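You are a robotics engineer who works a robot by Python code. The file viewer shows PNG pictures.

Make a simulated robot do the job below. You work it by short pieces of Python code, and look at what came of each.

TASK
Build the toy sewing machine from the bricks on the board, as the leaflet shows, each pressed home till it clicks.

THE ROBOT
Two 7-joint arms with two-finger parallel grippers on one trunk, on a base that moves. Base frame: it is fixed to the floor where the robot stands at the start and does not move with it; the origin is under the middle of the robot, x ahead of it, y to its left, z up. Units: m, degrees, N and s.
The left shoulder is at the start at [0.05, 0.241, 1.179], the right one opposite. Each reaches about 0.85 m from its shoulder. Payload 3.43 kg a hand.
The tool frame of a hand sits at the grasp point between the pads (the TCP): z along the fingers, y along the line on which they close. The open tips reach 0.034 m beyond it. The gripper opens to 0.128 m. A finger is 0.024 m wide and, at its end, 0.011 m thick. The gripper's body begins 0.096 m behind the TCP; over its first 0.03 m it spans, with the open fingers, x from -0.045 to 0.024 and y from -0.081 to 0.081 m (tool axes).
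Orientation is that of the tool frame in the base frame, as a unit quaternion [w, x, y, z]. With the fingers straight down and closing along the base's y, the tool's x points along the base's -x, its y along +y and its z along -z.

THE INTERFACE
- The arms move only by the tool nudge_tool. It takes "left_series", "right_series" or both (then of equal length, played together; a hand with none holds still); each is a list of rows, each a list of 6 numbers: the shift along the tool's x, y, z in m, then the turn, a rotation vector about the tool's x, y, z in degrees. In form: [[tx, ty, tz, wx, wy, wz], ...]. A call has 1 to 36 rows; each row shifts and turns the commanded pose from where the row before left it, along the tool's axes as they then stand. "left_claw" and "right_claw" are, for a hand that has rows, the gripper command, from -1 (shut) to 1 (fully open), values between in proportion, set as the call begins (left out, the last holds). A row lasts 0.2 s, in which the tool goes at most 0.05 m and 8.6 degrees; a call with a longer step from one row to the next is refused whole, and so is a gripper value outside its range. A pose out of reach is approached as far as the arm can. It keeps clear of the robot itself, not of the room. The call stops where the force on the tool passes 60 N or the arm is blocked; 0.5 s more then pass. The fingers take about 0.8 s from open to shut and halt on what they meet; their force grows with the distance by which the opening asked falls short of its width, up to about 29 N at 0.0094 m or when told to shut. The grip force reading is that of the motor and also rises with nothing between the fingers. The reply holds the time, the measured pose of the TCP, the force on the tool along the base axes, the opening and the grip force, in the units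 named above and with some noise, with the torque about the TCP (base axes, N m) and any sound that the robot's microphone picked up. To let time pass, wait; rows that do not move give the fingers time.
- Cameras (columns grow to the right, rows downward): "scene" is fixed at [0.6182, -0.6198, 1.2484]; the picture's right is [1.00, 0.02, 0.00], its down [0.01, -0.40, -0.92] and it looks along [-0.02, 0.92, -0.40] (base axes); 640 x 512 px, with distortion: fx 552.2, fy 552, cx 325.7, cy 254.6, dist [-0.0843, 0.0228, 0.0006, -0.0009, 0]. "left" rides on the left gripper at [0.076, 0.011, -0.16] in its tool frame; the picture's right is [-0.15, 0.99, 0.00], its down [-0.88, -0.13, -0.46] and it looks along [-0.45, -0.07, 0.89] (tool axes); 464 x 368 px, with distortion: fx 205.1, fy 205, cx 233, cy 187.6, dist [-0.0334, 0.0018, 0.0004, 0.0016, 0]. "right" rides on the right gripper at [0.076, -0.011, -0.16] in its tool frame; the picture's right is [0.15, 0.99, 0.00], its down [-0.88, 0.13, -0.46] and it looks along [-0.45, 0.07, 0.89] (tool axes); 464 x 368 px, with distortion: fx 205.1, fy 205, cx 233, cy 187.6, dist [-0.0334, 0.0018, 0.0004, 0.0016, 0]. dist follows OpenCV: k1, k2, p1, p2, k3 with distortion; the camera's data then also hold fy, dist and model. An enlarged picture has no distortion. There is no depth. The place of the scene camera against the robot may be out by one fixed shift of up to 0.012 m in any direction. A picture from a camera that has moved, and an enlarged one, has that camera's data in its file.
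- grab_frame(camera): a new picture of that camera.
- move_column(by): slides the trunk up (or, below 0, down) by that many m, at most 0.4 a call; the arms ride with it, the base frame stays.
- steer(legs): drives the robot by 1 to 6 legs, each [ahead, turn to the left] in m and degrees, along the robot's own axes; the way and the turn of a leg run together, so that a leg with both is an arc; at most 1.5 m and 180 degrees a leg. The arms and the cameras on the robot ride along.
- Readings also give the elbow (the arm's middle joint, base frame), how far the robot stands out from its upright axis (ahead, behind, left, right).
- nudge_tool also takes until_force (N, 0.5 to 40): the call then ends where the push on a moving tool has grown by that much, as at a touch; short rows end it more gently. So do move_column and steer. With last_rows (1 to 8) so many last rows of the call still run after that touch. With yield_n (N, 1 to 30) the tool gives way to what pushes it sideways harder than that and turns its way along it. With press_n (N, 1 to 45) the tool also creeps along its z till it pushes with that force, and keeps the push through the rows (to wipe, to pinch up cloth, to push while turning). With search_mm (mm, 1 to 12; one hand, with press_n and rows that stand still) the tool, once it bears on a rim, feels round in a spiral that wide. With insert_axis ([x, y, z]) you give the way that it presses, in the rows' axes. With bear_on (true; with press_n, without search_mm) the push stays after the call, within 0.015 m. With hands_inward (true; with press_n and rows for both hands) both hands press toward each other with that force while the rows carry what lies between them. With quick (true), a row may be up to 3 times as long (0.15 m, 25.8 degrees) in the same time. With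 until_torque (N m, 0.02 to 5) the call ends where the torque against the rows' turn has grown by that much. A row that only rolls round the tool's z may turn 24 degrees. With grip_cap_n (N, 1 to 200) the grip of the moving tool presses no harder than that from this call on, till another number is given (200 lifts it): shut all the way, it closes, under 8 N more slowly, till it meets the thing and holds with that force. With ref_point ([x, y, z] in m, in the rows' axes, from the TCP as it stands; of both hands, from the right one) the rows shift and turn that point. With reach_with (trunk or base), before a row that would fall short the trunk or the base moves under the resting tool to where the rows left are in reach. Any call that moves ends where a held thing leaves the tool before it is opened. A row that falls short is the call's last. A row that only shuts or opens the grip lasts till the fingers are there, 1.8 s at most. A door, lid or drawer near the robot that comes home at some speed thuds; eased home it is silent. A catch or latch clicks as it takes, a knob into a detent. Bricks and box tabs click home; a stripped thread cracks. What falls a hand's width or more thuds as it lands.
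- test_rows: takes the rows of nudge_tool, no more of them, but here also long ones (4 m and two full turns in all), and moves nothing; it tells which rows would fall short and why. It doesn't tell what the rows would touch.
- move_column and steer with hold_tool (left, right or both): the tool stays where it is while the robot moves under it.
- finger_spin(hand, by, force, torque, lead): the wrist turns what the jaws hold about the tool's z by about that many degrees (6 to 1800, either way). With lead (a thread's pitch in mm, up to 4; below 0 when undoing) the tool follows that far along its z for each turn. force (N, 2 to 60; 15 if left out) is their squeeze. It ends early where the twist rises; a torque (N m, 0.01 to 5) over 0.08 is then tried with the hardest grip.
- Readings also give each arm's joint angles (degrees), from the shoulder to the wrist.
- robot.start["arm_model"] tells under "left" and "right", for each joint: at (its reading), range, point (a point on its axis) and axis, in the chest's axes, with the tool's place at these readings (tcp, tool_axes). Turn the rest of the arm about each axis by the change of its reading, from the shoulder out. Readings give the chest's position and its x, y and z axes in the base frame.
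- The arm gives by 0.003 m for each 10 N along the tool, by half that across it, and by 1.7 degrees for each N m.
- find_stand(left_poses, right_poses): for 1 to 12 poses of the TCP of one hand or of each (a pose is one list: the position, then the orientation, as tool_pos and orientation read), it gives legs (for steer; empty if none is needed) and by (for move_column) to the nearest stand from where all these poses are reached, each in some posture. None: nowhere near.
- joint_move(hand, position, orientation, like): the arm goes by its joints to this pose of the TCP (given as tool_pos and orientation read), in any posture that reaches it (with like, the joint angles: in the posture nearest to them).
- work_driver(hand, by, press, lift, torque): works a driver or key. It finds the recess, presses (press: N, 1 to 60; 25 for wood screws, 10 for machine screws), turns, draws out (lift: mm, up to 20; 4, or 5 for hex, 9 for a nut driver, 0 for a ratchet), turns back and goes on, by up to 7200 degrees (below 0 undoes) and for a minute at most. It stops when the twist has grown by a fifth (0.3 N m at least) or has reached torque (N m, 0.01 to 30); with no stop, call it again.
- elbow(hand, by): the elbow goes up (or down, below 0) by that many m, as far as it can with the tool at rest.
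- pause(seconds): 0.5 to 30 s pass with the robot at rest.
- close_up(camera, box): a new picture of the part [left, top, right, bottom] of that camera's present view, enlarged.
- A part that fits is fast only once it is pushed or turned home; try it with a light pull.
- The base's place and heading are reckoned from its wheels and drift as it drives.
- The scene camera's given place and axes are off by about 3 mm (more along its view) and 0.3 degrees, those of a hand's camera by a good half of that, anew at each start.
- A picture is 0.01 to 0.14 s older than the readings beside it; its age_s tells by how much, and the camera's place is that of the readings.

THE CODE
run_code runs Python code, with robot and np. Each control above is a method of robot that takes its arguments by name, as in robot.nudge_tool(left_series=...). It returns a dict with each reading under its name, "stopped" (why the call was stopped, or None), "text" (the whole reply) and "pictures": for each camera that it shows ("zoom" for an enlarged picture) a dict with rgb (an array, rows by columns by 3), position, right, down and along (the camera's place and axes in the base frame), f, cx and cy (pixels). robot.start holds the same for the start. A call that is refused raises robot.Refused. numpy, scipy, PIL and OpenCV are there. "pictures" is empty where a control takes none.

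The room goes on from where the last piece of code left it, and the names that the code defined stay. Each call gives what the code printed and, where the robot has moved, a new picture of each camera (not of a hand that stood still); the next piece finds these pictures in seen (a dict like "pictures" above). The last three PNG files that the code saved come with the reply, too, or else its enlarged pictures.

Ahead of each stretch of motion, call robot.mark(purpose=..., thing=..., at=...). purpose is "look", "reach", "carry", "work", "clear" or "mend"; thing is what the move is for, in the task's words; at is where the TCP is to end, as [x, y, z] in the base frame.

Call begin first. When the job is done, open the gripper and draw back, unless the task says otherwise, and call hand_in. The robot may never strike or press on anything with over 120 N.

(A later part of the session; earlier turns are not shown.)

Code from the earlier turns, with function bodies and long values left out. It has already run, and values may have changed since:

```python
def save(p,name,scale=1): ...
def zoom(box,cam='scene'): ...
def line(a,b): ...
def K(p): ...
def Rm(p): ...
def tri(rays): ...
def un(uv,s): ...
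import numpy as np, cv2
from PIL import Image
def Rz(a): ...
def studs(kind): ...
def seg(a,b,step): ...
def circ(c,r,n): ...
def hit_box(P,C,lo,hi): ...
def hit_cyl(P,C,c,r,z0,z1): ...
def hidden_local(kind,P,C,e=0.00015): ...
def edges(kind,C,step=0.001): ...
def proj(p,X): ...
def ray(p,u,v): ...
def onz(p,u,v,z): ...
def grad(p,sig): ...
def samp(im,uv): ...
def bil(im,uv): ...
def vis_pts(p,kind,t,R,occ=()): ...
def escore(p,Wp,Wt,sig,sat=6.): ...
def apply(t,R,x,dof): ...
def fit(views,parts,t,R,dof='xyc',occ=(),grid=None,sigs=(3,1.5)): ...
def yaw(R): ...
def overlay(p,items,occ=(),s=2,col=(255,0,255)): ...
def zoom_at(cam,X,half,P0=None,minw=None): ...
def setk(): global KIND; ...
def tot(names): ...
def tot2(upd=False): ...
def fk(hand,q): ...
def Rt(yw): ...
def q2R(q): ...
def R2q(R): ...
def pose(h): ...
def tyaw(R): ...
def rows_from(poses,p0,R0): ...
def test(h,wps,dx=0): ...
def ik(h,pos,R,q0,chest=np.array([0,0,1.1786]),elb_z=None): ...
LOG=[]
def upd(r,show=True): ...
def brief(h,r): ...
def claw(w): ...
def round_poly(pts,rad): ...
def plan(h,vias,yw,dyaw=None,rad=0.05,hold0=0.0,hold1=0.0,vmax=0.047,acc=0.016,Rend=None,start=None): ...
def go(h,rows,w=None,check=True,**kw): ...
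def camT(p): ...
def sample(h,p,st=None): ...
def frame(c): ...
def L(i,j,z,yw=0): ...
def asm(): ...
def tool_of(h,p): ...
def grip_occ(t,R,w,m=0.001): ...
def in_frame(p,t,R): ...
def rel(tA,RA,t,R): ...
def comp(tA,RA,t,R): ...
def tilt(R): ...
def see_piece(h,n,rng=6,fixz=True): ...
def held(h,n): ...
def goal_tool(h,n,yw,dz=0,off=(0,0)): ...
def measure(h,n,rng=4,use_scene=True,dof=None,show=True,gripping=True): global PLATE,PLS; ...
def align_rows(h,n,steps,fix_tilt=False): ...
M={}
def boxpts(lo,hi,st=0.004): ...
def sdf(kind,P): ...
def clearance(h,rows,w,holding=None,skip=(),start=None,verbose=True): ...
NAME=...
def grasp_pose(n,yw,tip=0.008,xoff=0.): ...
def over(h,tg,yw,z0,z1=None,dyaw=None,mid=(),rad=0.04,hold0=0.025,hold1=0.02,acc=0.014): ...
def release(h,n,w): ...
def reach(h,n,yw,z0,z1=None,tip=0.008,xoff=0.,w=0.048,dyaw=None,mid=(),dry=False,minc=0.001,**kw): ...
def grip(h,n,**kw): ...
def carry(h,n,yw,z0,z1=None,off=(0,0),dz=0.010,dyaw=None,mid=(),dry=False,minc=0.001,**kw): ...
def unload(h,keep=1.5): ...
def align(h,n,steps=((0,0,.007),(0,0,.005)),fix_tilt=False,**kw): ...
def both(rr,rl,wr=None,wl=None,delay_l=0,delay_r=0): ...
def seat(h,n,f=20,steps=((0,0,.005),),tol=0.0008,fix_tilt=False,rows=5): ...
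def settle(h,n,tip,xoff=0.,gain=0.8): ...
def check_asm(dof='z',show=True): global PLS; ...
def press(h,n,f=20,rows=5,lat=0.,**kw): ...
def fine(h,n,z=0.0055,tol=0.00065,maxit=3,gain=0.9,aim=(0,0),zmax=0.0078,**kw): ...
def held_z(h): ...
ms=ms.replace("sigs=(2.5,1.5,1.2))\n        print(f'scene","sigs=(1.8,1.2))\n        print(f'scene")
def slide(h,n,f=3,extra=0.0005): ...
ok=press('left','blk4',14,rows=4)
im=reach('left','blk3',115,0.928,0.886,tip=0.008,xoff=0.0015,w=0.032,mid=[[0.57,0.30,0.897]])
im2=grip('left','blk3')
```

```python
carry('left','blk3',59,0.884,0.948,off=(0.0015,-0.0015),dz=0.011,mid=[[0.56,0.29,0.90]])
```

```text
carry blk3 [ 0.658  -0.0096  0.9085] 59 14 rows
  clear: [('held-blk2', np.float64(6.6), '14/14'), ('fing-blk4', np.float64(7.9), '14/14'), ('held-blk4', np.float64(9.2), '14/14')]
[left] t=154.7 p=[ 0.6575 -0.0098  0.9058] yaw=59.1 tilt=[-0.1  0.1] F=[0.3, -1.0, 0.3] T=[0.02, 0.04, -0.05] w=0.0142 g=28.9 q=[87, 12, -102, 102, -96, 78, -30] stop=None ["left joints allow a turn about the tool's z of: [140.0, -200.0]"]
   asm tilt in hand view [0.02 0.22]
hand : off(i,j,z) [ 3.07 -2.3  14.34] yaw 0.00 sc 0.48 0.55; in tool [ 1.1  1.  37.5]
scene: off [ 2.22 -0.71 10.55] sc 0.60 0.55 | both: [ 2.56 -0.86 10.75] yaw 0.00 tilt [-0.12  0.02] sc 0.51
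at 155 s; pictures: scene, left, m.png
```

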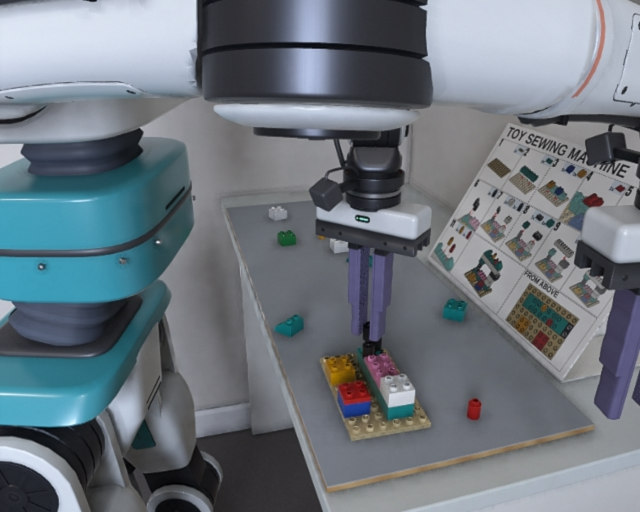

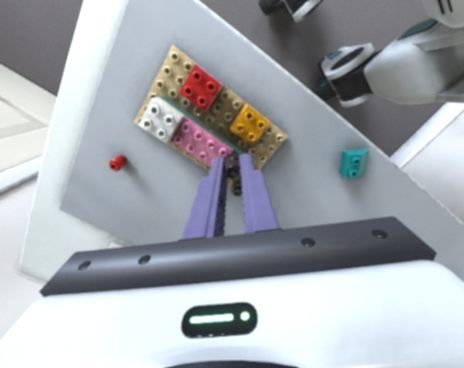

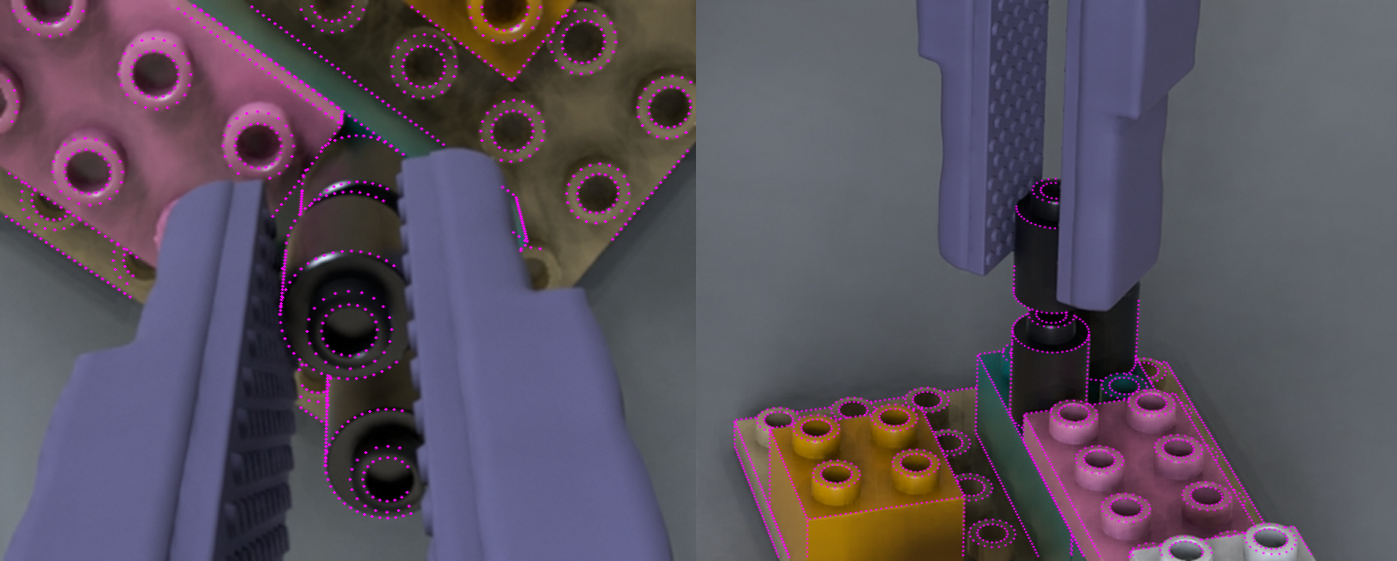

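```python
def slide(h,n,f=3,extra=0.0005,wait=2):
    o=M[h]['off'][:2];v=-o*(1+extra/np.linalg.norm(o));d=M[h]['tool'][1].T@np.array([*v,0])/3
    robot.mark(purpose='work',thing=NAME[n],at=goal_tool(h,n,tyaw(pose(h)[1]))[0].tolist())
    r=go(h,[[0]*6]*wait+[[float(d[0]),float(d[1]),0,0,0,0]]*3+[[0]*6],check=False,press_n=f);measure(h,n,rng=1.5)
    return 'click' in r['text']
def land(h,n,f,rows=5):
    if not fine(h,n,z=0.0058,tol=0.0016,maxit=2,zmax=0.0085): print('NOT ALIGNED');return False
    if np.linalg.norm(M[h]['off'][:2])>0.0005:
        if slide(h,n,wait=1): print('click while sliding')
        if M[h]['off'][2]>0.0035: print('STILL ON STUDS');return False
        return press(h,n,f,rows=4)
    return press(h,n,f,rows=rows+1,lat=0.4)
print(land('left','blk3',14))
```

```text
[left] t=155.4 p=[ 0.6575 -0.008   0.9021] yaw=59.1 tilt=[-0.2  0. ] F=[0.1, 0.4, 0.1] T=[-0.03, 0.04, -0.02] w=0.0142 g=29.3 q=[86, 12, -102, 102, -96, 78, -30] stop=None ["left joints allow a turn about the tool's z of: [140.0, -200.0]"]
   asm tilt in hand view [-0.02  0.2 ]
hand : off(i,j,z) [ 1.1  -1.67  8.71] yaw 0.00 sc 0.47 0.55; in tool [ 0.6  0.9 38.5]
scene: off [ 0.56 -0.54  6.07] sc 0.55 0.55 | both: [ 0.93 -0.7   6.31] yaw 0.00 tilt [-0.17  0.02] sc 0.51
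   cmd [-2.31  0.77 -4.95] got [-1.63  0.16 -4.44]
[left] t=156.6 p=[ 0.6584 -0.0063  0.8984] yaw=58.9 tilt=[ 0.1 -0.1] F=[-0.4, -0.9, 2.5] T=[-0.04, 0.0, 0.01] w=0.0142 g=29.1 q=[86, 12, -103, 102, -97, 77, -30] stop=None ["left joints allow a turn about the tool's z of: [140.0, -220.0]"]
   asm tilt in hand view [0.06 0.14]
hand : off(i,j,z) [-0.44  0.5   1.77] yaw 0.00 sc 0.49 0.55; in tool [-1.3  0.7 42.6]
scene: off [-0.23  0.21  2.77] sc 0.58 0.55 | both: [-0.23  0.09  2.86] yaw 0.00 tilt [-0.16 -0.19] sc 0.50
[left] t=157.6 p=[ 0.6569 -0.0076  0.8952] yaw=58.9 tilt=[ 0.1 -0.1] F=[-0.7, -0.2, 14.0] T=[0.01, 0.08, -0.02] w=0.0142 g=29.0 q=[86, 12, -103, 102, -97, 77, -30] stop=None ["left joints allow a turn about the tool's z of: [140.0, -220.0]", 'heard: click']
   asm tilt in hand view [0.05 0.15]
hand : off(i,j,z) [ 1.16 -1.79  4.59] yaw 0.00 sc 0.46 0.54; in tool [ 1.5  1.1 36.8]
scene: off [0.01 0.14 0.12] sc 0.50 0.55 | both: [ 0.38 -0.44  0.54] yaw 0.00 tilt [-0.08 -0.15] sc 0.45
True
at 158 s; pictures: scene, left, m.png
```

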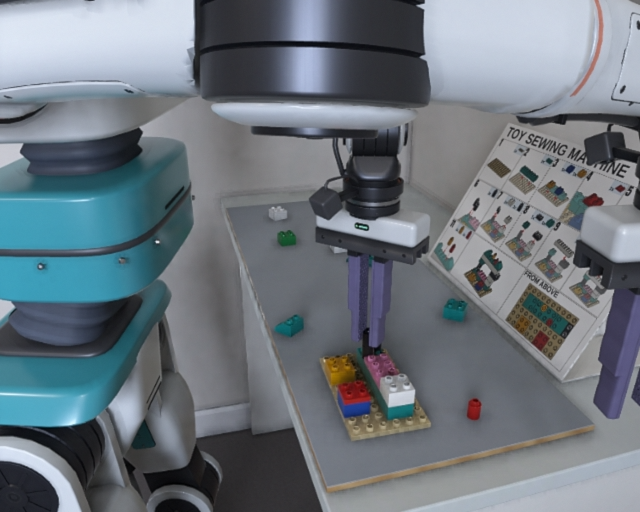

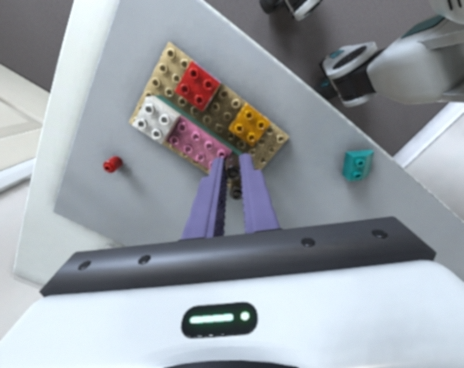

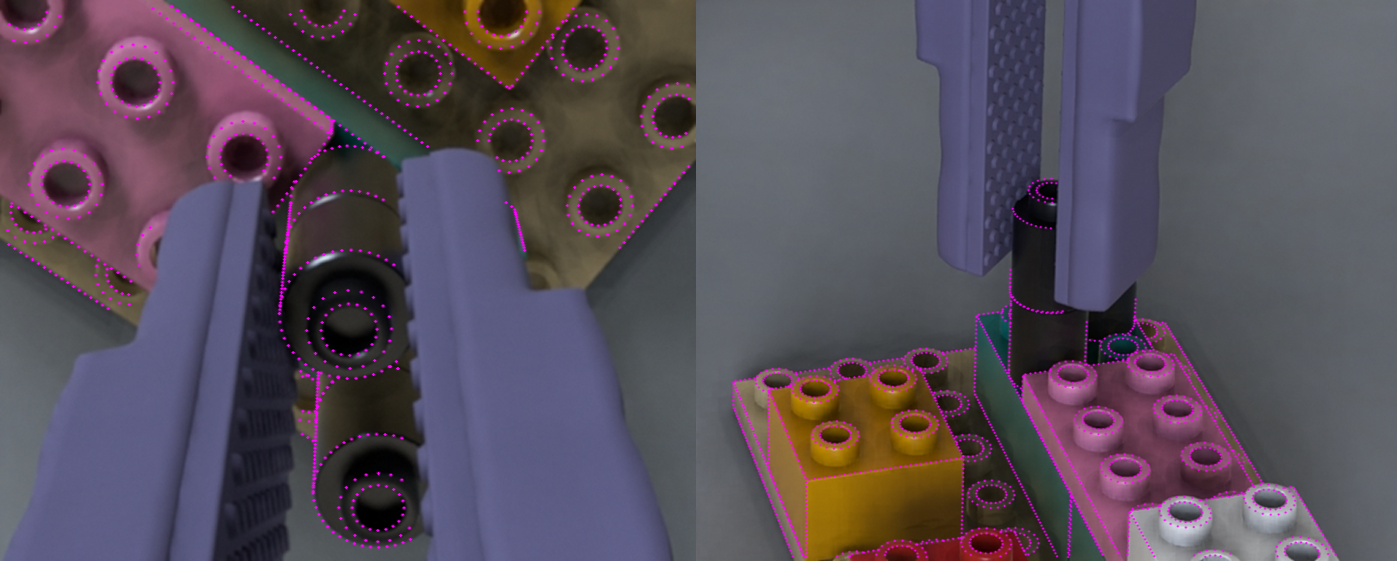

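```python
unload('left');release('left','blk3',0.034)
im=reach('left','whiteB',123,0.935,0.895,tip=0.008,w=0.05,mid=[[0.585,0.33,0.915]])
check_asm(show=False)
im2=grip('left','whiteB')
Image.fromarray(np.hstack([im,im2])).save('a.png')
carry('left','whiteB',104,0.895,0.945,dz=0.011,mid=[[0.62,0.15,0.945]],dry=True)
```

```text
[left] t=158.0 p=[ 0.657  -0.0074  0.8953] yaw=59.0 tilt=[-0.1  0.1] F=[0.2, 0.9, 2.5] T=[-0.02, -0.01, 0.0] w=0.0142 g=28.9 q=[86, 12, -103, 102, -97, 77, -30] stop=None ["left joints allow a turn about the tool's z of: [140.0, -220.0]"]
[left] t=158.8 p=[ 0.6572 -0.007   0.8946] yaw=59.0 tilt=[-0.1  0.1] F=[-1.0, -0.2, 0.0] T=[0.0, 0.01, -0.03] w=0.0343 g=0.0 q=[86, 12, -103, 102, -97, 77, -30] stop=None ["left joints allow a turn about the tool's z of: [140.0, -220.0]"]
reach whiteB [0.4787 0.6065 0.8507] 123.5 19 rows
  clear: [('fing-whiteB', np.float64(9.2), '18/19')]
[left] t=163.0 p=[0.4781 0.6089 0.8486] yaw=123.3 tilt=[ 0.  -0.2] F=[0.1, -0.7, -0.7] T=[0.01, 0.0, -0.02] w=0.0504 g=0.1 q=[90, 115, -116, 101, -95, 64, -70] stop=None ["left joints allow a turn about the tool's z of: [100.0, -240.0]"]
see whiteB: moved [-1.3 -1.5  0. ] dyaw -0.1 zfree 0.8077 sc 0.65
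base [-1.  -0.9  0. ] -75.48 0.52
  teal24a [ 0.    0.32 -0.4 ] 0.51
  teal24b [ 0.    0.15 -0.03] 0.62
  blue [ 0.    0.05 -0.11] 0.68
  yellow [ 0.   -0.04 -0.01] 0.57
  redp [ 0.   -0.03 -0.03] 0.59
  whiteA [ 0.    0.1  -0.09] 0.62
  pink [ 0.    0.09 -0.08] 0.54
  blk2 [0.   0.36 0.36] 0.56
  blk1 [0.   0.05 0.42] 0.49
  blk4 [0.   0.04 0.24] 0.56
  blk3 [0.   0.23 0.15] 0.56
[left] t=164.3 p=[0.4785 0.6078 0.85  ] yaw=123.3 tilt=[ 0.1 -0.1] F=[-0.9, -0.2, -0.2] T=[0.05, -0.01, -0.01] w=0.0304 g=29.0 q=[94, 116, -119, 101, -97, 65, -70] stop=None ["left joints allow a turn about the tool's z of: [100.0, -240.0]"]
held whiteB: in tool [ 2.8  0.7 40.8] yaw -89.5 sc 0.61
carry whiteB [ 0.6864 -0.0871  0.9059] 104.0 20 rows
  clear: [('held-whiteA', np.float64(6.5), '20/20')]
every row is in reach
at 164 s; pictures: scene, left, a.png
```

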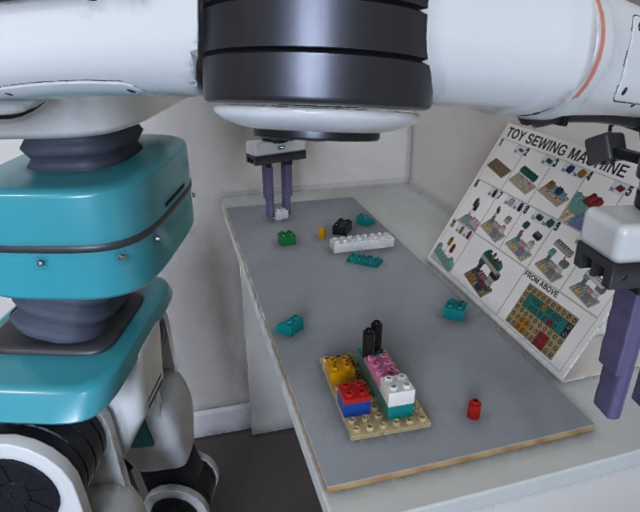

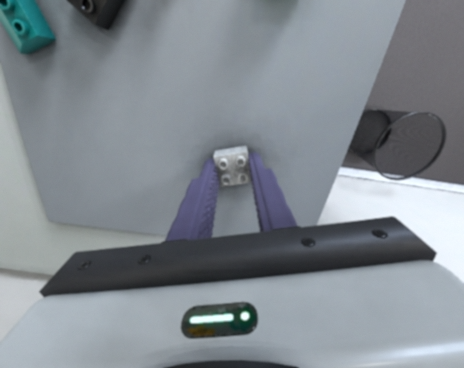

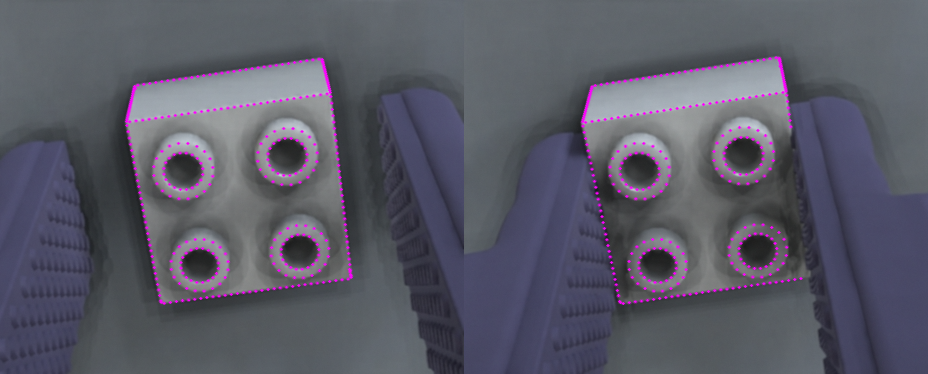

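```python
carry('left','whiteB',104,0.895,0.945,dz=0.011,mid=[[0.62,0.15,0.945]])
print(land('left','whiteB',20))
```

```text
carry whiteB [ 0.6864 -0.0871  0.9059] 104.0 20 rows
  clear: [('held-whiteA', np.float64(6.5), '20/20')]
[left] t=168.8 p=[ 0.688  -0.0874  0.9061] yaw=104.3 tilt=[-0.3  0.2] F=[0.0, 0.1, 0.3] T=[0.02, -0.03, 0.01] w=0.0304 g=28.7 q=[84, -3, -100, 81, -94, 80, 10] stop=None ["left joints allow a turn about the tool's z of: [180.0, -160.0]"]
   asm tilt in hand view [-0.13  0.23]
hand : off(i,j,z) [ 0.33 -0.31  9.04] yaw 0.32 sc 0.63 0.57; in tool [ 2.5  0.7 42. ]
scene: off [ 1.19 -0.44 11.14] sc 0.60 0.57 | both: [ 1.22 -0.54 10.99] yaw 0.38 tilt [-0.3   0.03] sc 0.61
[left] t=170.2 p=[ 0.6884 -0.0863  0.9005] yaw=103.8 tilt=[-0.1  0.2] F=[-0.5, -0.3, 0.5] T=[-0.01, -0.01, 0.04] w=0.0304 g=29.0 q=[84, -3, -100, 81, -94, 79, 9] stop=None ["left joints allow a turn about the tool's z of: [180.0, -160.0]"]
   asm tilt in hand view [-0.25  0.08]
hand : off(i,j,z) [-0.82  0.84  4.8 ] yaw -0.12 sc 0.62 0.56; in tool [ 2.9  0.8 41.5]
scene: off [-0.12  0.66  6.65] sc 0.60 0.57 | both: [-0.14  0.68  6.59] yaw -0.07 tilt [-0.41  0.24] sc 0.60
   cmd [-1.1   0.48 -5.19] got [-1.37  1.21 -4.4 ]
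[left] t=171.4 p=[ 0.6877 -0.0872  0.8987] yaw=104.0 tilt=[-0.1  0.1] F=[0.2, 0.4, 2.8] T=[0.02, -0.02, 0.02] w=0.0304 g=28.5 q=[84, -3, -101, 81, -95, 79, 9] stop=None ["left joints allow a turn about the tool's z of: [180.0, -160.0]"]
   asm tilt in hand view [-0.12  0.18]
hand : off(i,j,z) [-0.67 -0.14  1.53] yaw -0.15 sc 0.63 0.57; in tool [ 2.8  0.8 41.5]
scene: off [ 0.02 -0.14  3.23] sc 0.61 0.57 | both: [-0.03 -0.16  3.21] yaw -0.09 tilt [-0.1   0.16] sc 0.61
[left] t=172.5 p=[ 0.6874 -0.0863  0.8943] yaw=104.0 tilt=[0.1 0.1] F=[-2.5, 4.3, 21.0] T=[0.1, 0.05, 0.05] w=0.0307 g=28.6 q=[83, -3, -101, 81, -95, 79, 9] stop=None ["left joints allow a turn about the tool's z of: [180.0, -160.0]", 'heard: click']
   asm tilt in hand view [-0.1   0.25]
hand : off(i,j,z) [-0.77 -0.06 -1.92] yaw -0.24 sc 0.56 0.56; in tool [ 2.8  0.7 41.6]
scene: off [-0.25  0.15 -0.47] sc 0.56 0.56 | both: [ 0.02 -0.18 -0.09] yaw -0.14 tilt [-0.13 -0.12] sc 0.54
True
at 173 s; pictures: scene, left, m.png
```

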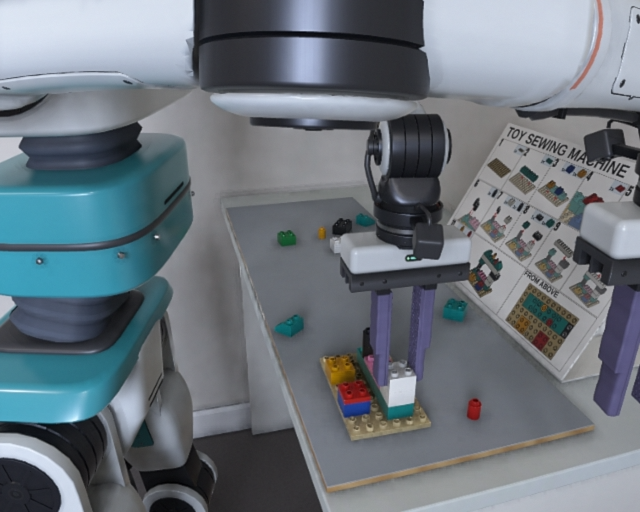

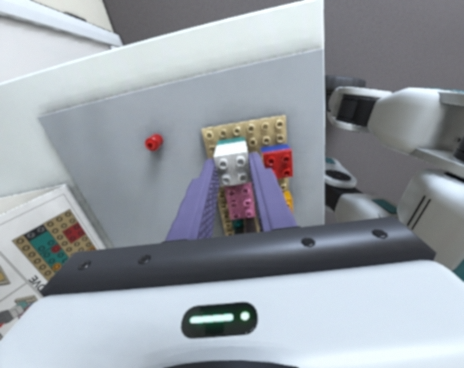

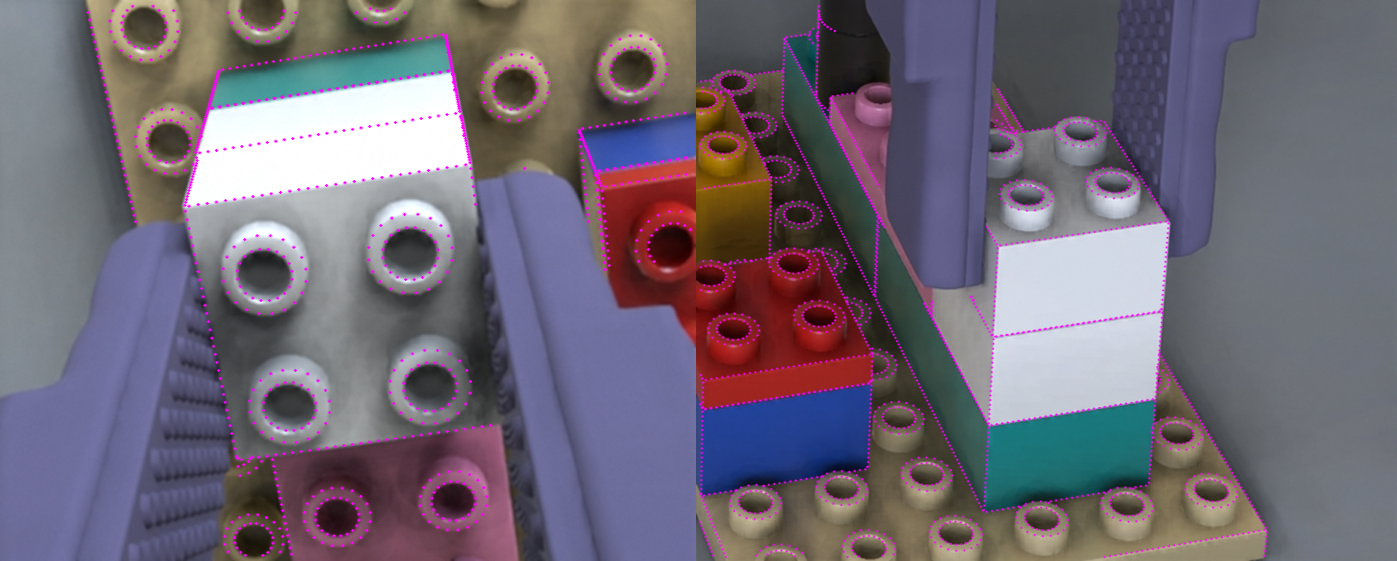

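```python
unload('left');release('left','whiteB',0.048)
im=reach('left','teal22',65,0.928,0.90,tip=0.008,w=0.048)
im2=grip('left','teal22')
Image.fromarray(np.hstack([im,im2])).save('a.png')
carry('left','teal22',104,0.91,0.955,dz=0.012)
```

```text
[left] t=173.2 p=[ 0.6868 -0.0852  0.8939] yaw=103.6 tilt=[-0.   0.3] F=[0.1, 0.7, 0.8] T=[-0.06, -0.05, 0.02] w=0.0307 g=28.9 q=[83, -3, -101, 81, -95, 79, 9] stop=None ["left joints allow a turn about the tool's z of: [180.0, -160.0]"]
[left] t=173.9 p=[ 0.6868 -0.0851  0.894 ] yaw=103.6 tilt=[-0.   0.3] F=[0.3, 0.5, 0.4] T=[0.01, 0.0, -0.01] w=0.0474 g=0.0 q=[83, -3, -101, 81, -95, 79, 9] stop=None ["left joints allow a turn about the tool's z of: [180.0, -160.0]"]
reach teal22 [0.8049 0.15   0.8507] 65.0 11 rows
  clear: [('fing-whiteB', np.float64(6.6), '2/11'), ('fing-teal22', np.float64(8.2), '10/11'), ('fing-whiteA', np.float64(10.7), '1/11')]
[left] t=176.6 p=[0.8056 0.1489 0.8489] yaw=65.2 tilt=[-0.4 -0.5] F=[-0.8, -0.3, 0.5] T=[0.04, 0.02, 0.0] w=0.0474 g=0.0 q=[80, 27, -102, 78, -95, 72, -62] stop=None ["left joints allow a turn about the tool's z of: [110.0, -230.0]"]
see teal22: moved [-1.2 -0.9  0. ] dyaw -0.1 zfree 0.8082 sc 0.58
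[left] t=177.3 p=[0.806  0.1493 0.8486] yaw=65.2 tilt=[-0.4 -0.5] F=[0.1, 0.3, -0.3] T=[0.02, 0.03, 0.01] w=0.0304 g=29.1 q=[80, 27, -102, 78, -95, 72, -63] stop=None ["left joints allow a turn about the tool's z of: [110.0, -230.0]"]
held teal22: in tool [ 0.4  0.5 40.7] yaw -0.3 sc 0.57
carry teal22 [0.6641 0.0035 0.9268] 104.7 10 rows
  clear: [('held-blk3', np.float64(7.4), '10/10'), ('held-blk4', np.float64(7.6), '10/10')]
[left] t=179.9 p=[0.6607 0.0041 0.9263] yaw=104.8 tilt=[0.2 0.1] F=[-0.6, 0.0, 0.4] T=[0.0, -0.01, 0.02] w=0.0304 g=29.1 q=[88, 14, -100, 104, -95, 80, 15] stop=None ["left joints allow a turn about the tool's z of: [180.0, -170.0]"]
   asm tilt in hand view [ 0.1  -0.31]
hand : off(i,j,z) [-0.07 -0.71 13.08] yaw -0.04 sc 0.63 0.55; in tool [ 0.6  0.5 40.5]
  plate moved in scene by [-0.8  0.   0. ] -0.11
scene: off [ 0.1  -0.83 13.66] sc 0.62 0.54 | both: [ 0.19 -0.85 13.67] yaw 0.03 tilt [0.03 0.47] sc 0.62
at 180 s; pictures: scene, left, a.png, m.png
```

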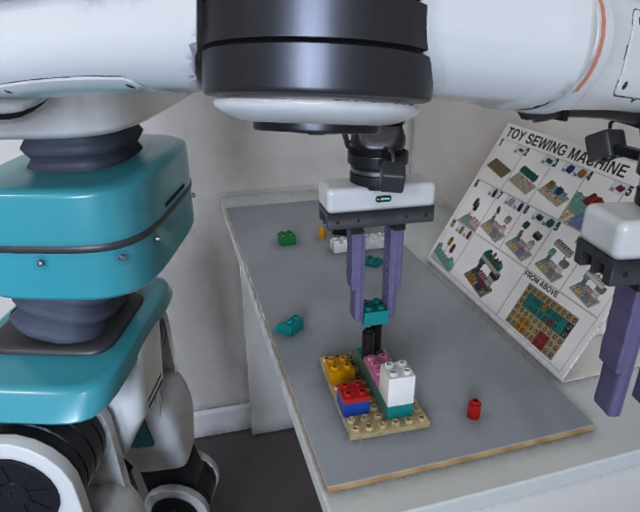

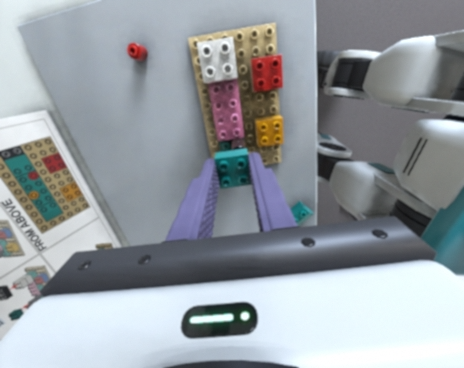

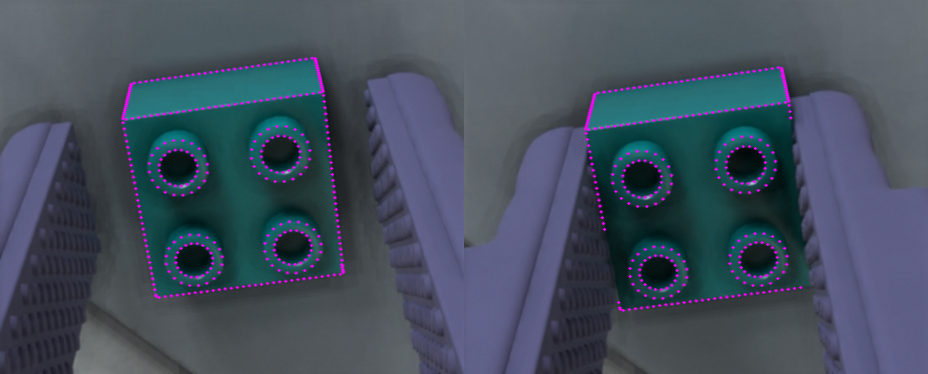

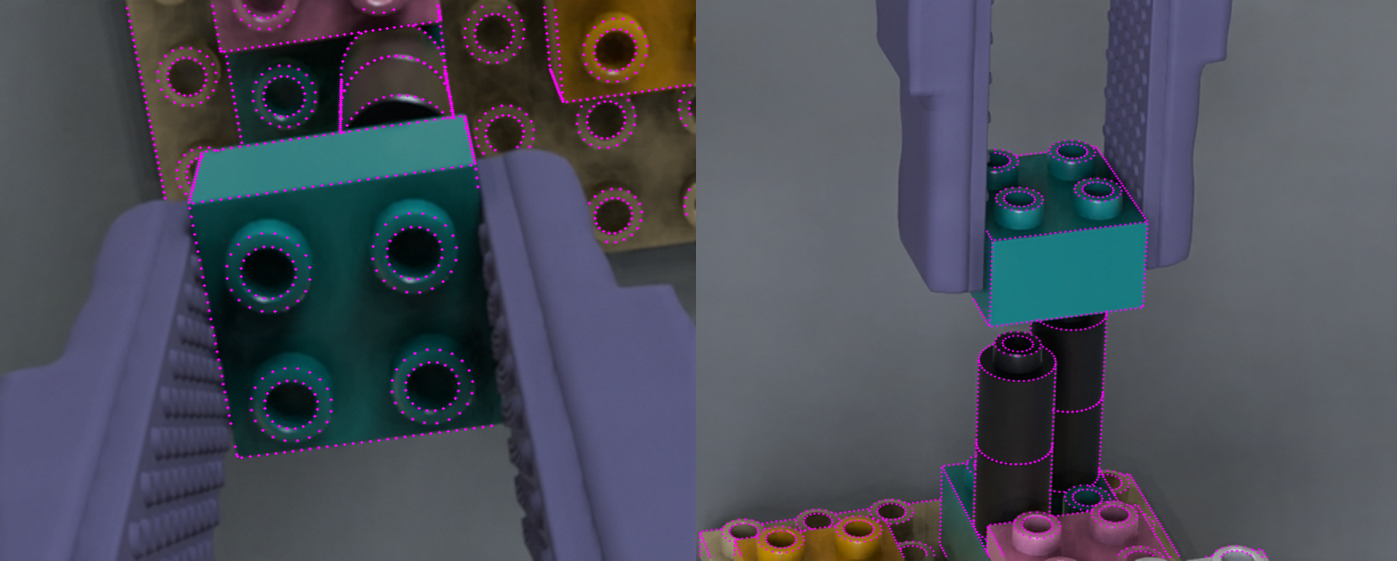

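```python
print(land('left','teal22',16))
```

```text
[left] t=180.5 p=[0.6628 0.0042 0.9194] yaw=104.8 tilt=[0.2 0.3] F=[1.2, 0.0, -0.8] T=[0.01, -0.03, -0.01] w=0.0304 g=28.8 q=[87, 14, -101, 104, -96, 80, 15] stop=None ["left joints allow a turn about the tool's z of: [180.0, -160.0]"]
   asm tilt in hand view [-0.01  0.1 ]
hand : off(i,j,z) [0.38 0.16 6.65] yaw -0.07 sc 0.62 0.55; in tool [ 0.6  0.6 40.6]
scene: off [ 0.55 -0.09  7.27] sc 0.62 0.54 | both: [0.61 0.01 7.23] yaw 0.00 tilt [0.2  0.55] sc 0.61
   cmd [-0.17  0.77 -7.87] got [ 0.42  0.87 -6.44]
[left] t=181.7 p=[0.6642 0.0049 0.915 ] yaw=104.8 tilt=[0.3 0. ] F=[-1.6, 1.1, 3.5] T=[0.0, 0.02, 0.01] w=0.0304 g=29.7 q=[87, 14, -101, 104, -96, 80, 15] stop=None ["left joints allow a turn about the tool's z of: [180.0, -160.0]"]
   asm tilt in hand view [ 0.08 -0.1 ]
hand : off(i,j,z) [-0.54  0.2   2.3 ] yaw 0.08 sc 0.62 0.56; in tool [ 0.6  0.7 40.5]
scene: off [-0.37 -0.    2.89] sc 0.62 0.54 | both: [-0.36  0.11  2.89] yaw 0.08 tilt [0.2  0.53] sc 0.62
[left] t=182.7 p=[0.6634 0.005  0.9128] yaw=104.7 tilt=[ 0.3 -0.2] F=[-1.0, 1.3, 17.0] T=[-0.1, 0.18, 0.02] w=0.0304 g=29.1 q=[86, 14, -101, 104, -97, 79, 15] stop=None ["left joints allow a turn about the tool's z of: [180.0, -160.0]", 'heard: click']
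   asm tilt in hand view [ 0.07 -0.06]
hand : off(i,j,z) [-0.56  0.16 -0.55] yaw -0.08 sc 0.62 0.55; in tool [ 0.6  0.7 40.4]
scene: off [-0.39 -0.02 -0.08] sc 0.62 0.53 | both: [-0.39  0.14 -0.15] yaw -0.16 tilt [0.2  0.13] sc 0.62
True
at 183 s; pictures: scene, left, m.png
```

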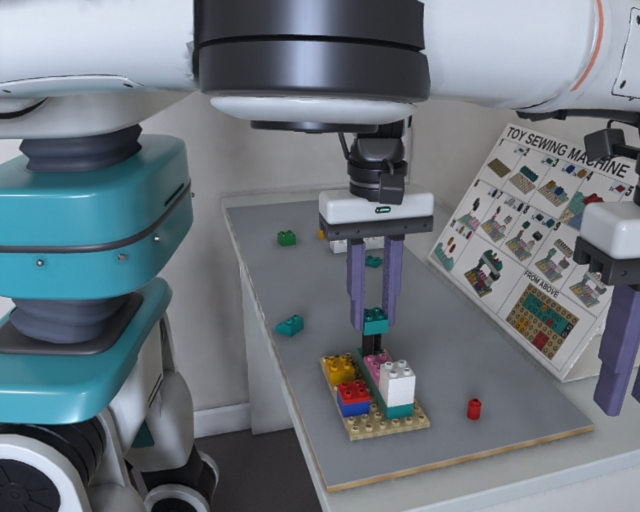

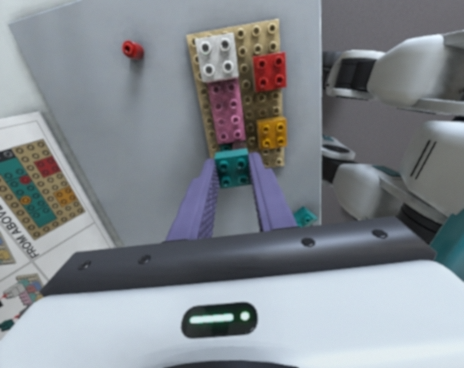

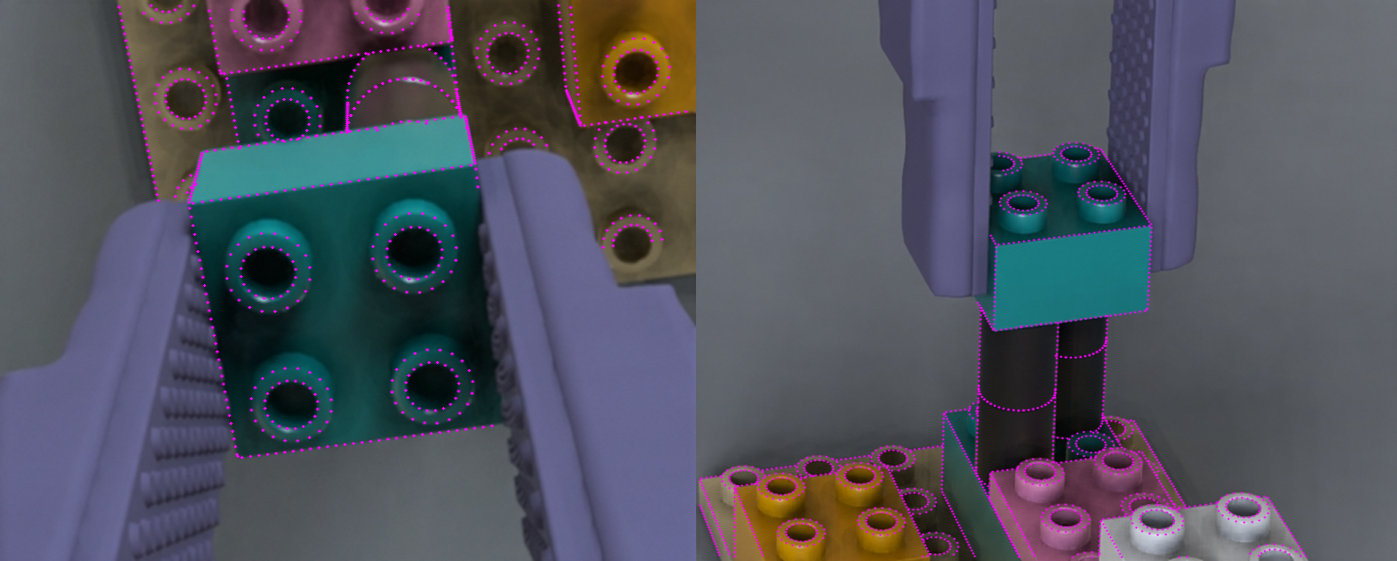

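```python
print([l for l in LOG[-1].split('\n') if 'heard' in l])
unload('left');release('left','teal22',0.048)
im=reach('left','black23',73,0.945,0.895,tip=0.008,xoff=-0.007,w=0.048)
check_asm(show=False)
im2=grip('left','black23')
Image.fromarray(np.hstack([im,im2])).save('a.png')
carry('left','black23',104,0.90,0.96,dz=0.012,mid=[[0.66,0.14,0.96]],dry=True)
```

```text
['heard: click']
[left] t=183.3 p=[0.6634 0.0048 0.9129] yaw=104.7 tilt=[ 0.3 -0. ] F=[0.2, 1.8, 6.9] T=[-0.08, 0.12, 0.0] w=0.0304 g=28.9 q=[86, 14, -101, 103, -97, 79, 15] stop=None ["left joints allow a turn about the tool's z of: [180.0, -160.0]"]
[left] t=184.9 p=[0.662  0.0056 0.9151] yaw=104.7 tilt=[0.3 0. ] F=[-0.9, 0.1, -0.3] T=[0.04, 0.01, 0.03] w=0.0487 g=0.0 q=[87, 14, -101, 104, -96, 79, 15] stop=None ["left joints allow a turn about the tool's z of: [180.0, -160.0]"]
reach black23 [0.6311 0.5255 0.8507] 72.8 16 rows
  clear: [('fing-teal22', np.float64(7.7), '1/16'), ('fing-black23', np.float64(8.2), '15/16')]
[left] t=188.5 p=[0.6344 0.5259 0.8507] yaw=73.2 tilt=[-0.3  0.2] F=[0.9, 0.6, 0.2] T=[-0.04, 0.01, -0.03] w=0.0487 g=0.0 q=[79, 88, -106, 97, -94, 64, -97] stop=None ["left joints allow a turn about the tool's z of: [70.0, -270.0]"]
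see black23: moved [-0.3 -0.5  0. ] dyaw 0.1 zfree 0.8089 sc 0.48
base [-1.9 -0.9  0. ] -75.53 0.52
  teal24a [ 0.    0.27 -0.27] 0.51
  teal24b [ 0.    0.13 -0.  ] 0.61
  blue [0.   0.05 0.01] 0.68
  yellow [ 0.   -0.    0.02] 0.57
  redp [ 0.    0.02 -0.03] 0.59
  whiteA [0.   0.05 0.26] 0.57
  pink [0.   0.14 0.05] 0.51
  blk2 [0.   0.37 0.39] 0.54
  blk1 [0.   0.01 0.46] 0.48
  blk4 [ 0.    0.16 -0.62] 0.42
  blk3 [0.   0.27 0.23] 0.52
  whiteB [ 0.    0.15 -0.01] 0.57
  teal22 [ 0.   -0.03  0.17] 0.63
[left] t=190.0 p=[0.6335 0.5258 0.8515] yaw=72.6 tilt=[-0.3  0.2] F=[-0.9, 1.3, 4.8] T=[-0.09, 0.1, -0.03] w=0.0303 g=28.8 q=[79, 88, -106, 97, -94, 64, -98] stop=None ["left joints allow a turn about the tool's z of: [70.0, -270.0]"]
held black23: in tool [ 9.1  0.4 43.9] yaw -0.3 sc 0.49
carry black23 [ 0.6873 -0.0883  0.9287] 104.7 18 rows
  clear: [('held-whiteB', np.float64(7.4), '18/18')]
every row is in reach
at 190 s; pictures: scene, right, left, a.png
```

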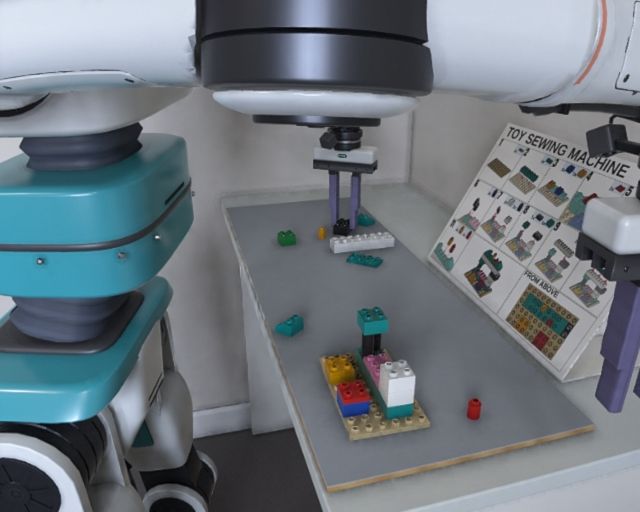

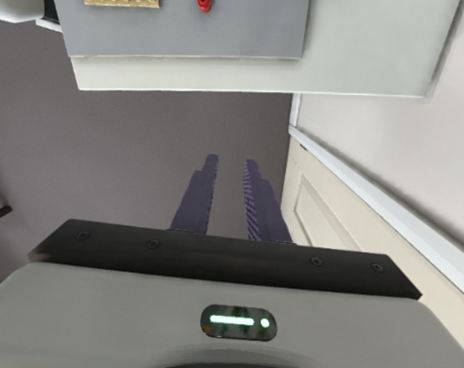

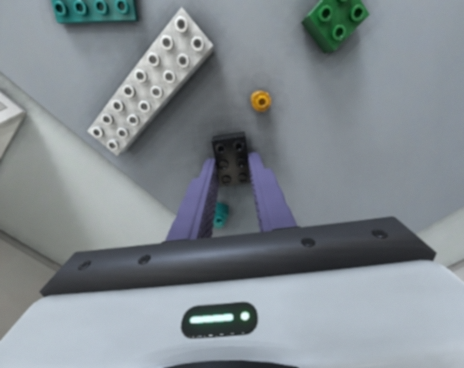

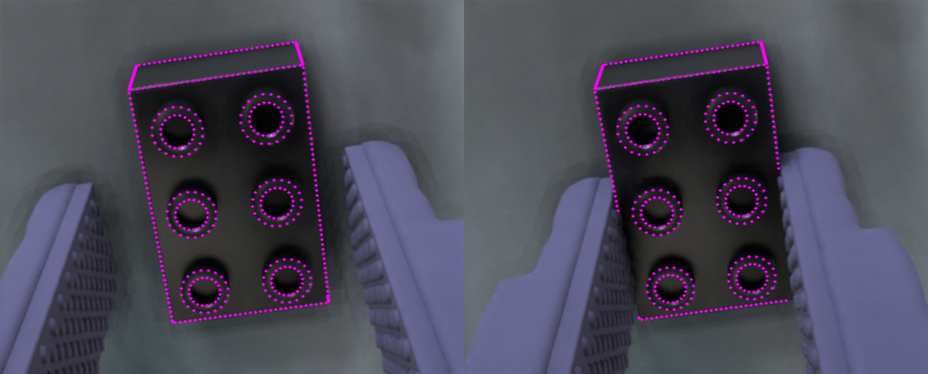

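```python
carry('left','black23',104,0.90,0.96,dz=0.013,mid=[[0.66,0.14,0.96]])
```

```text
carry black23 [ 0.6873 -0.0883  0.9297] 104.7 18 rows
  clear: [('held-whiteB', np.float64(8.4), '18/18')]
[left] t=193.9 p=[ 0.6874 -0.0894  0.9281] yaw=105.1 tilt=[ 0.2 -0.1] F=[0.2, -0.5, -0.9] T=[0.01, 0.02, -0.03] w=0.0303 g=29.3 q=[83, -3, -95, 83, -96, 84, 11] stop=None ["left joints allow a turn about the tool's z of: [180.0, -160.0]"]
   asm tilt in hand view [0.2  0.54]
hand : off(i,j,z) [-0.14 -0.67 10.67] yaw 0.09 sc 0.57 0.56; in tool [ 9.1  0.5 44.1]
scene: off [ 0.47  0.28 11.79] sc 0.60 0.55 | both: [ 0.45 -0.35 12.11] yaw 0.20 tilt [ 0.65 -0.04] sc 0.48
at 194 s; pictures: scene, left, m.png
```

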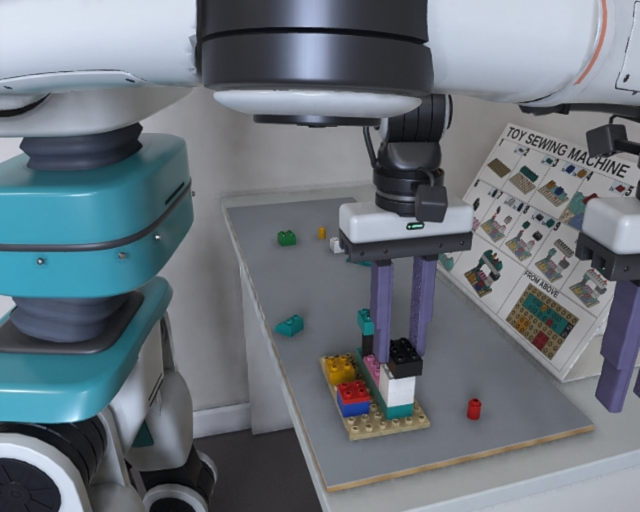

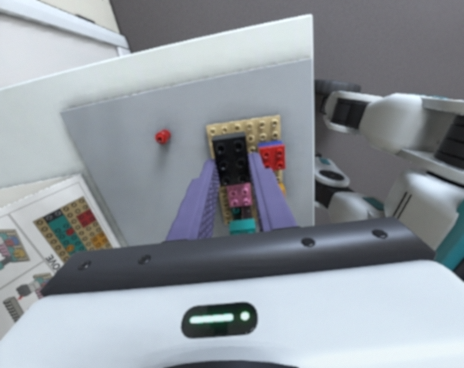

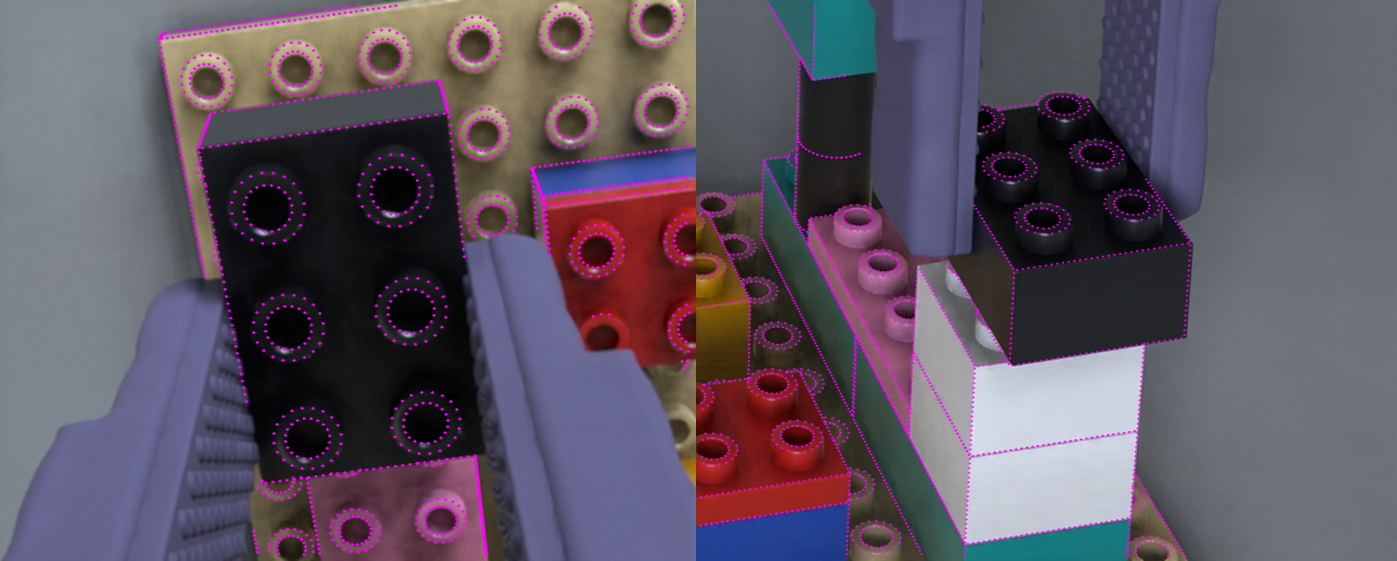

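```python
ms=ms.replace("""tA,RA,s2=fit([pw,p],A,tA,RA,'xyzabc',occ=occ+[(k,th,Rh)],sigs=(1.5,1.2));print('   asm tilt in hand view',tilt(RA).round(2))""",
"""_,Rf,s2=fit([pw,p],A,tA,RA,'xyzabc',occ=occ+[(k,th,Rh)],sigs=(1.5,))
    RA=Rot.from_rotvec(0.4*Rot.from_matrix(Rf@RA.T).as_rotvec()).as_matrix()@RA
    tA,RA,s2=fit([pw,p],A,tA,RA,'xyzc',occ=occ+[(k,th,Rh)],sigs=(1.2,))""")
ms=ms.replace("        print(f'scene","        tr=tr.copy();tr[1]=0.5*(tr[1]+t1[1])\n        print(f'scene")
exec(ms)
measure('left','black23',rng=1.5)
print(land('left','black23',20))
```

```text
hand : off(i,j,z) [ 0.04 -0.57 10.92] yaw 0.38 sc 0.56 0.56; in tool [ 9.   0.6 43.6]
scene: off [ 0.5  -0.21 12.09] sc 0.61 0.55 | both: [ 0.68 -0.32 12.21] yaw 0.37 tilt [ 0.53 -0.02] sc 0.55
[left] t=194.5 p=[ 0.6877 -0.0887  0.9221] yaw=104.4 tilt=[ 0.3 -0. ] F=[0.6, -0.3, 0.9] T=[0.03, 0.03, -0.02] w=0.0303 g=28.7 q=[83, -2, -96, 83, -97, 84, 10] stop=None ["left joints allow a turn about the tool's z of: [180.0, -160.0]"]
hand : off(i,j,z) [-0.75  0.59  4.43] yaw -0.25 sc 0.56 0.54; in tool [ 9.1  0.7 43.9]
scene: off [-0.44  0.81  5.32] sc 0.62 0.55 | both: [-0.39  0.75  5.42] yaw -0.24 tilt [0.4  0.12] sc 0.58
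   cmd [-0.62  0.29 -6.41] got [-1.07  1.07 -6.79]
[left] t=195.8 p=[ 0.6873 -0.0874  0.9188] yaw=104.4 tilt=[ 0.4 -0. ] F=[0.3, -0.1, 0.2] T=[0.0, -0.01, -0.04] w=0.0303 g=28.5 q=[83, -3, -96, 82, -97, 84, 10] stop=None ["left joints allow a turn about the tool's z of: [180.0, -160.0]"]
hand : off(i,j,z) [-0.93 -0.21  1.81] yaw -0.35 sc 0.56 0.55; in tool [ 9.   0.7 43.9]
  plate moved in scene by [ 0.2 -0.6  0. ] 0.0
scene: off [-0.47  0.16  2.96] sc 0.63 0.55 | both: [-0.41  0.09  3.01] yaw -0.27 tilt [0.65 0.09] sc 0.58
[left] t=196.9 p=[ 0.6875 -0.0886  0.9159] yaw=104.4 tilt=[ 0.3 -0. ] F=[-0.3, 1.6, 19.6] T=[0.18, 0.19, -0.04] w=0.0303 g=29.3 q=[82, -3, -96, 82, -97, 83, 10] stop=None ["left joints allow a turn about the tool's z of: [180.0, -160.0]", 'heard: click']
hand : off(i,j,z) [-0.86 -0.01 -1.27] yaw -0.17 sc 0.56 0.55; in tool [ 9.1  0.5 43.8]
scene: off [-0.56  0.27 -0.31] sc 0.61 0.55 | both: [-0.46  0.12 -0.15] yaw -0.19 tilt [0.4  0.16] sc 0.57
True
at 197 s; pictures: scene, left, m.png
```

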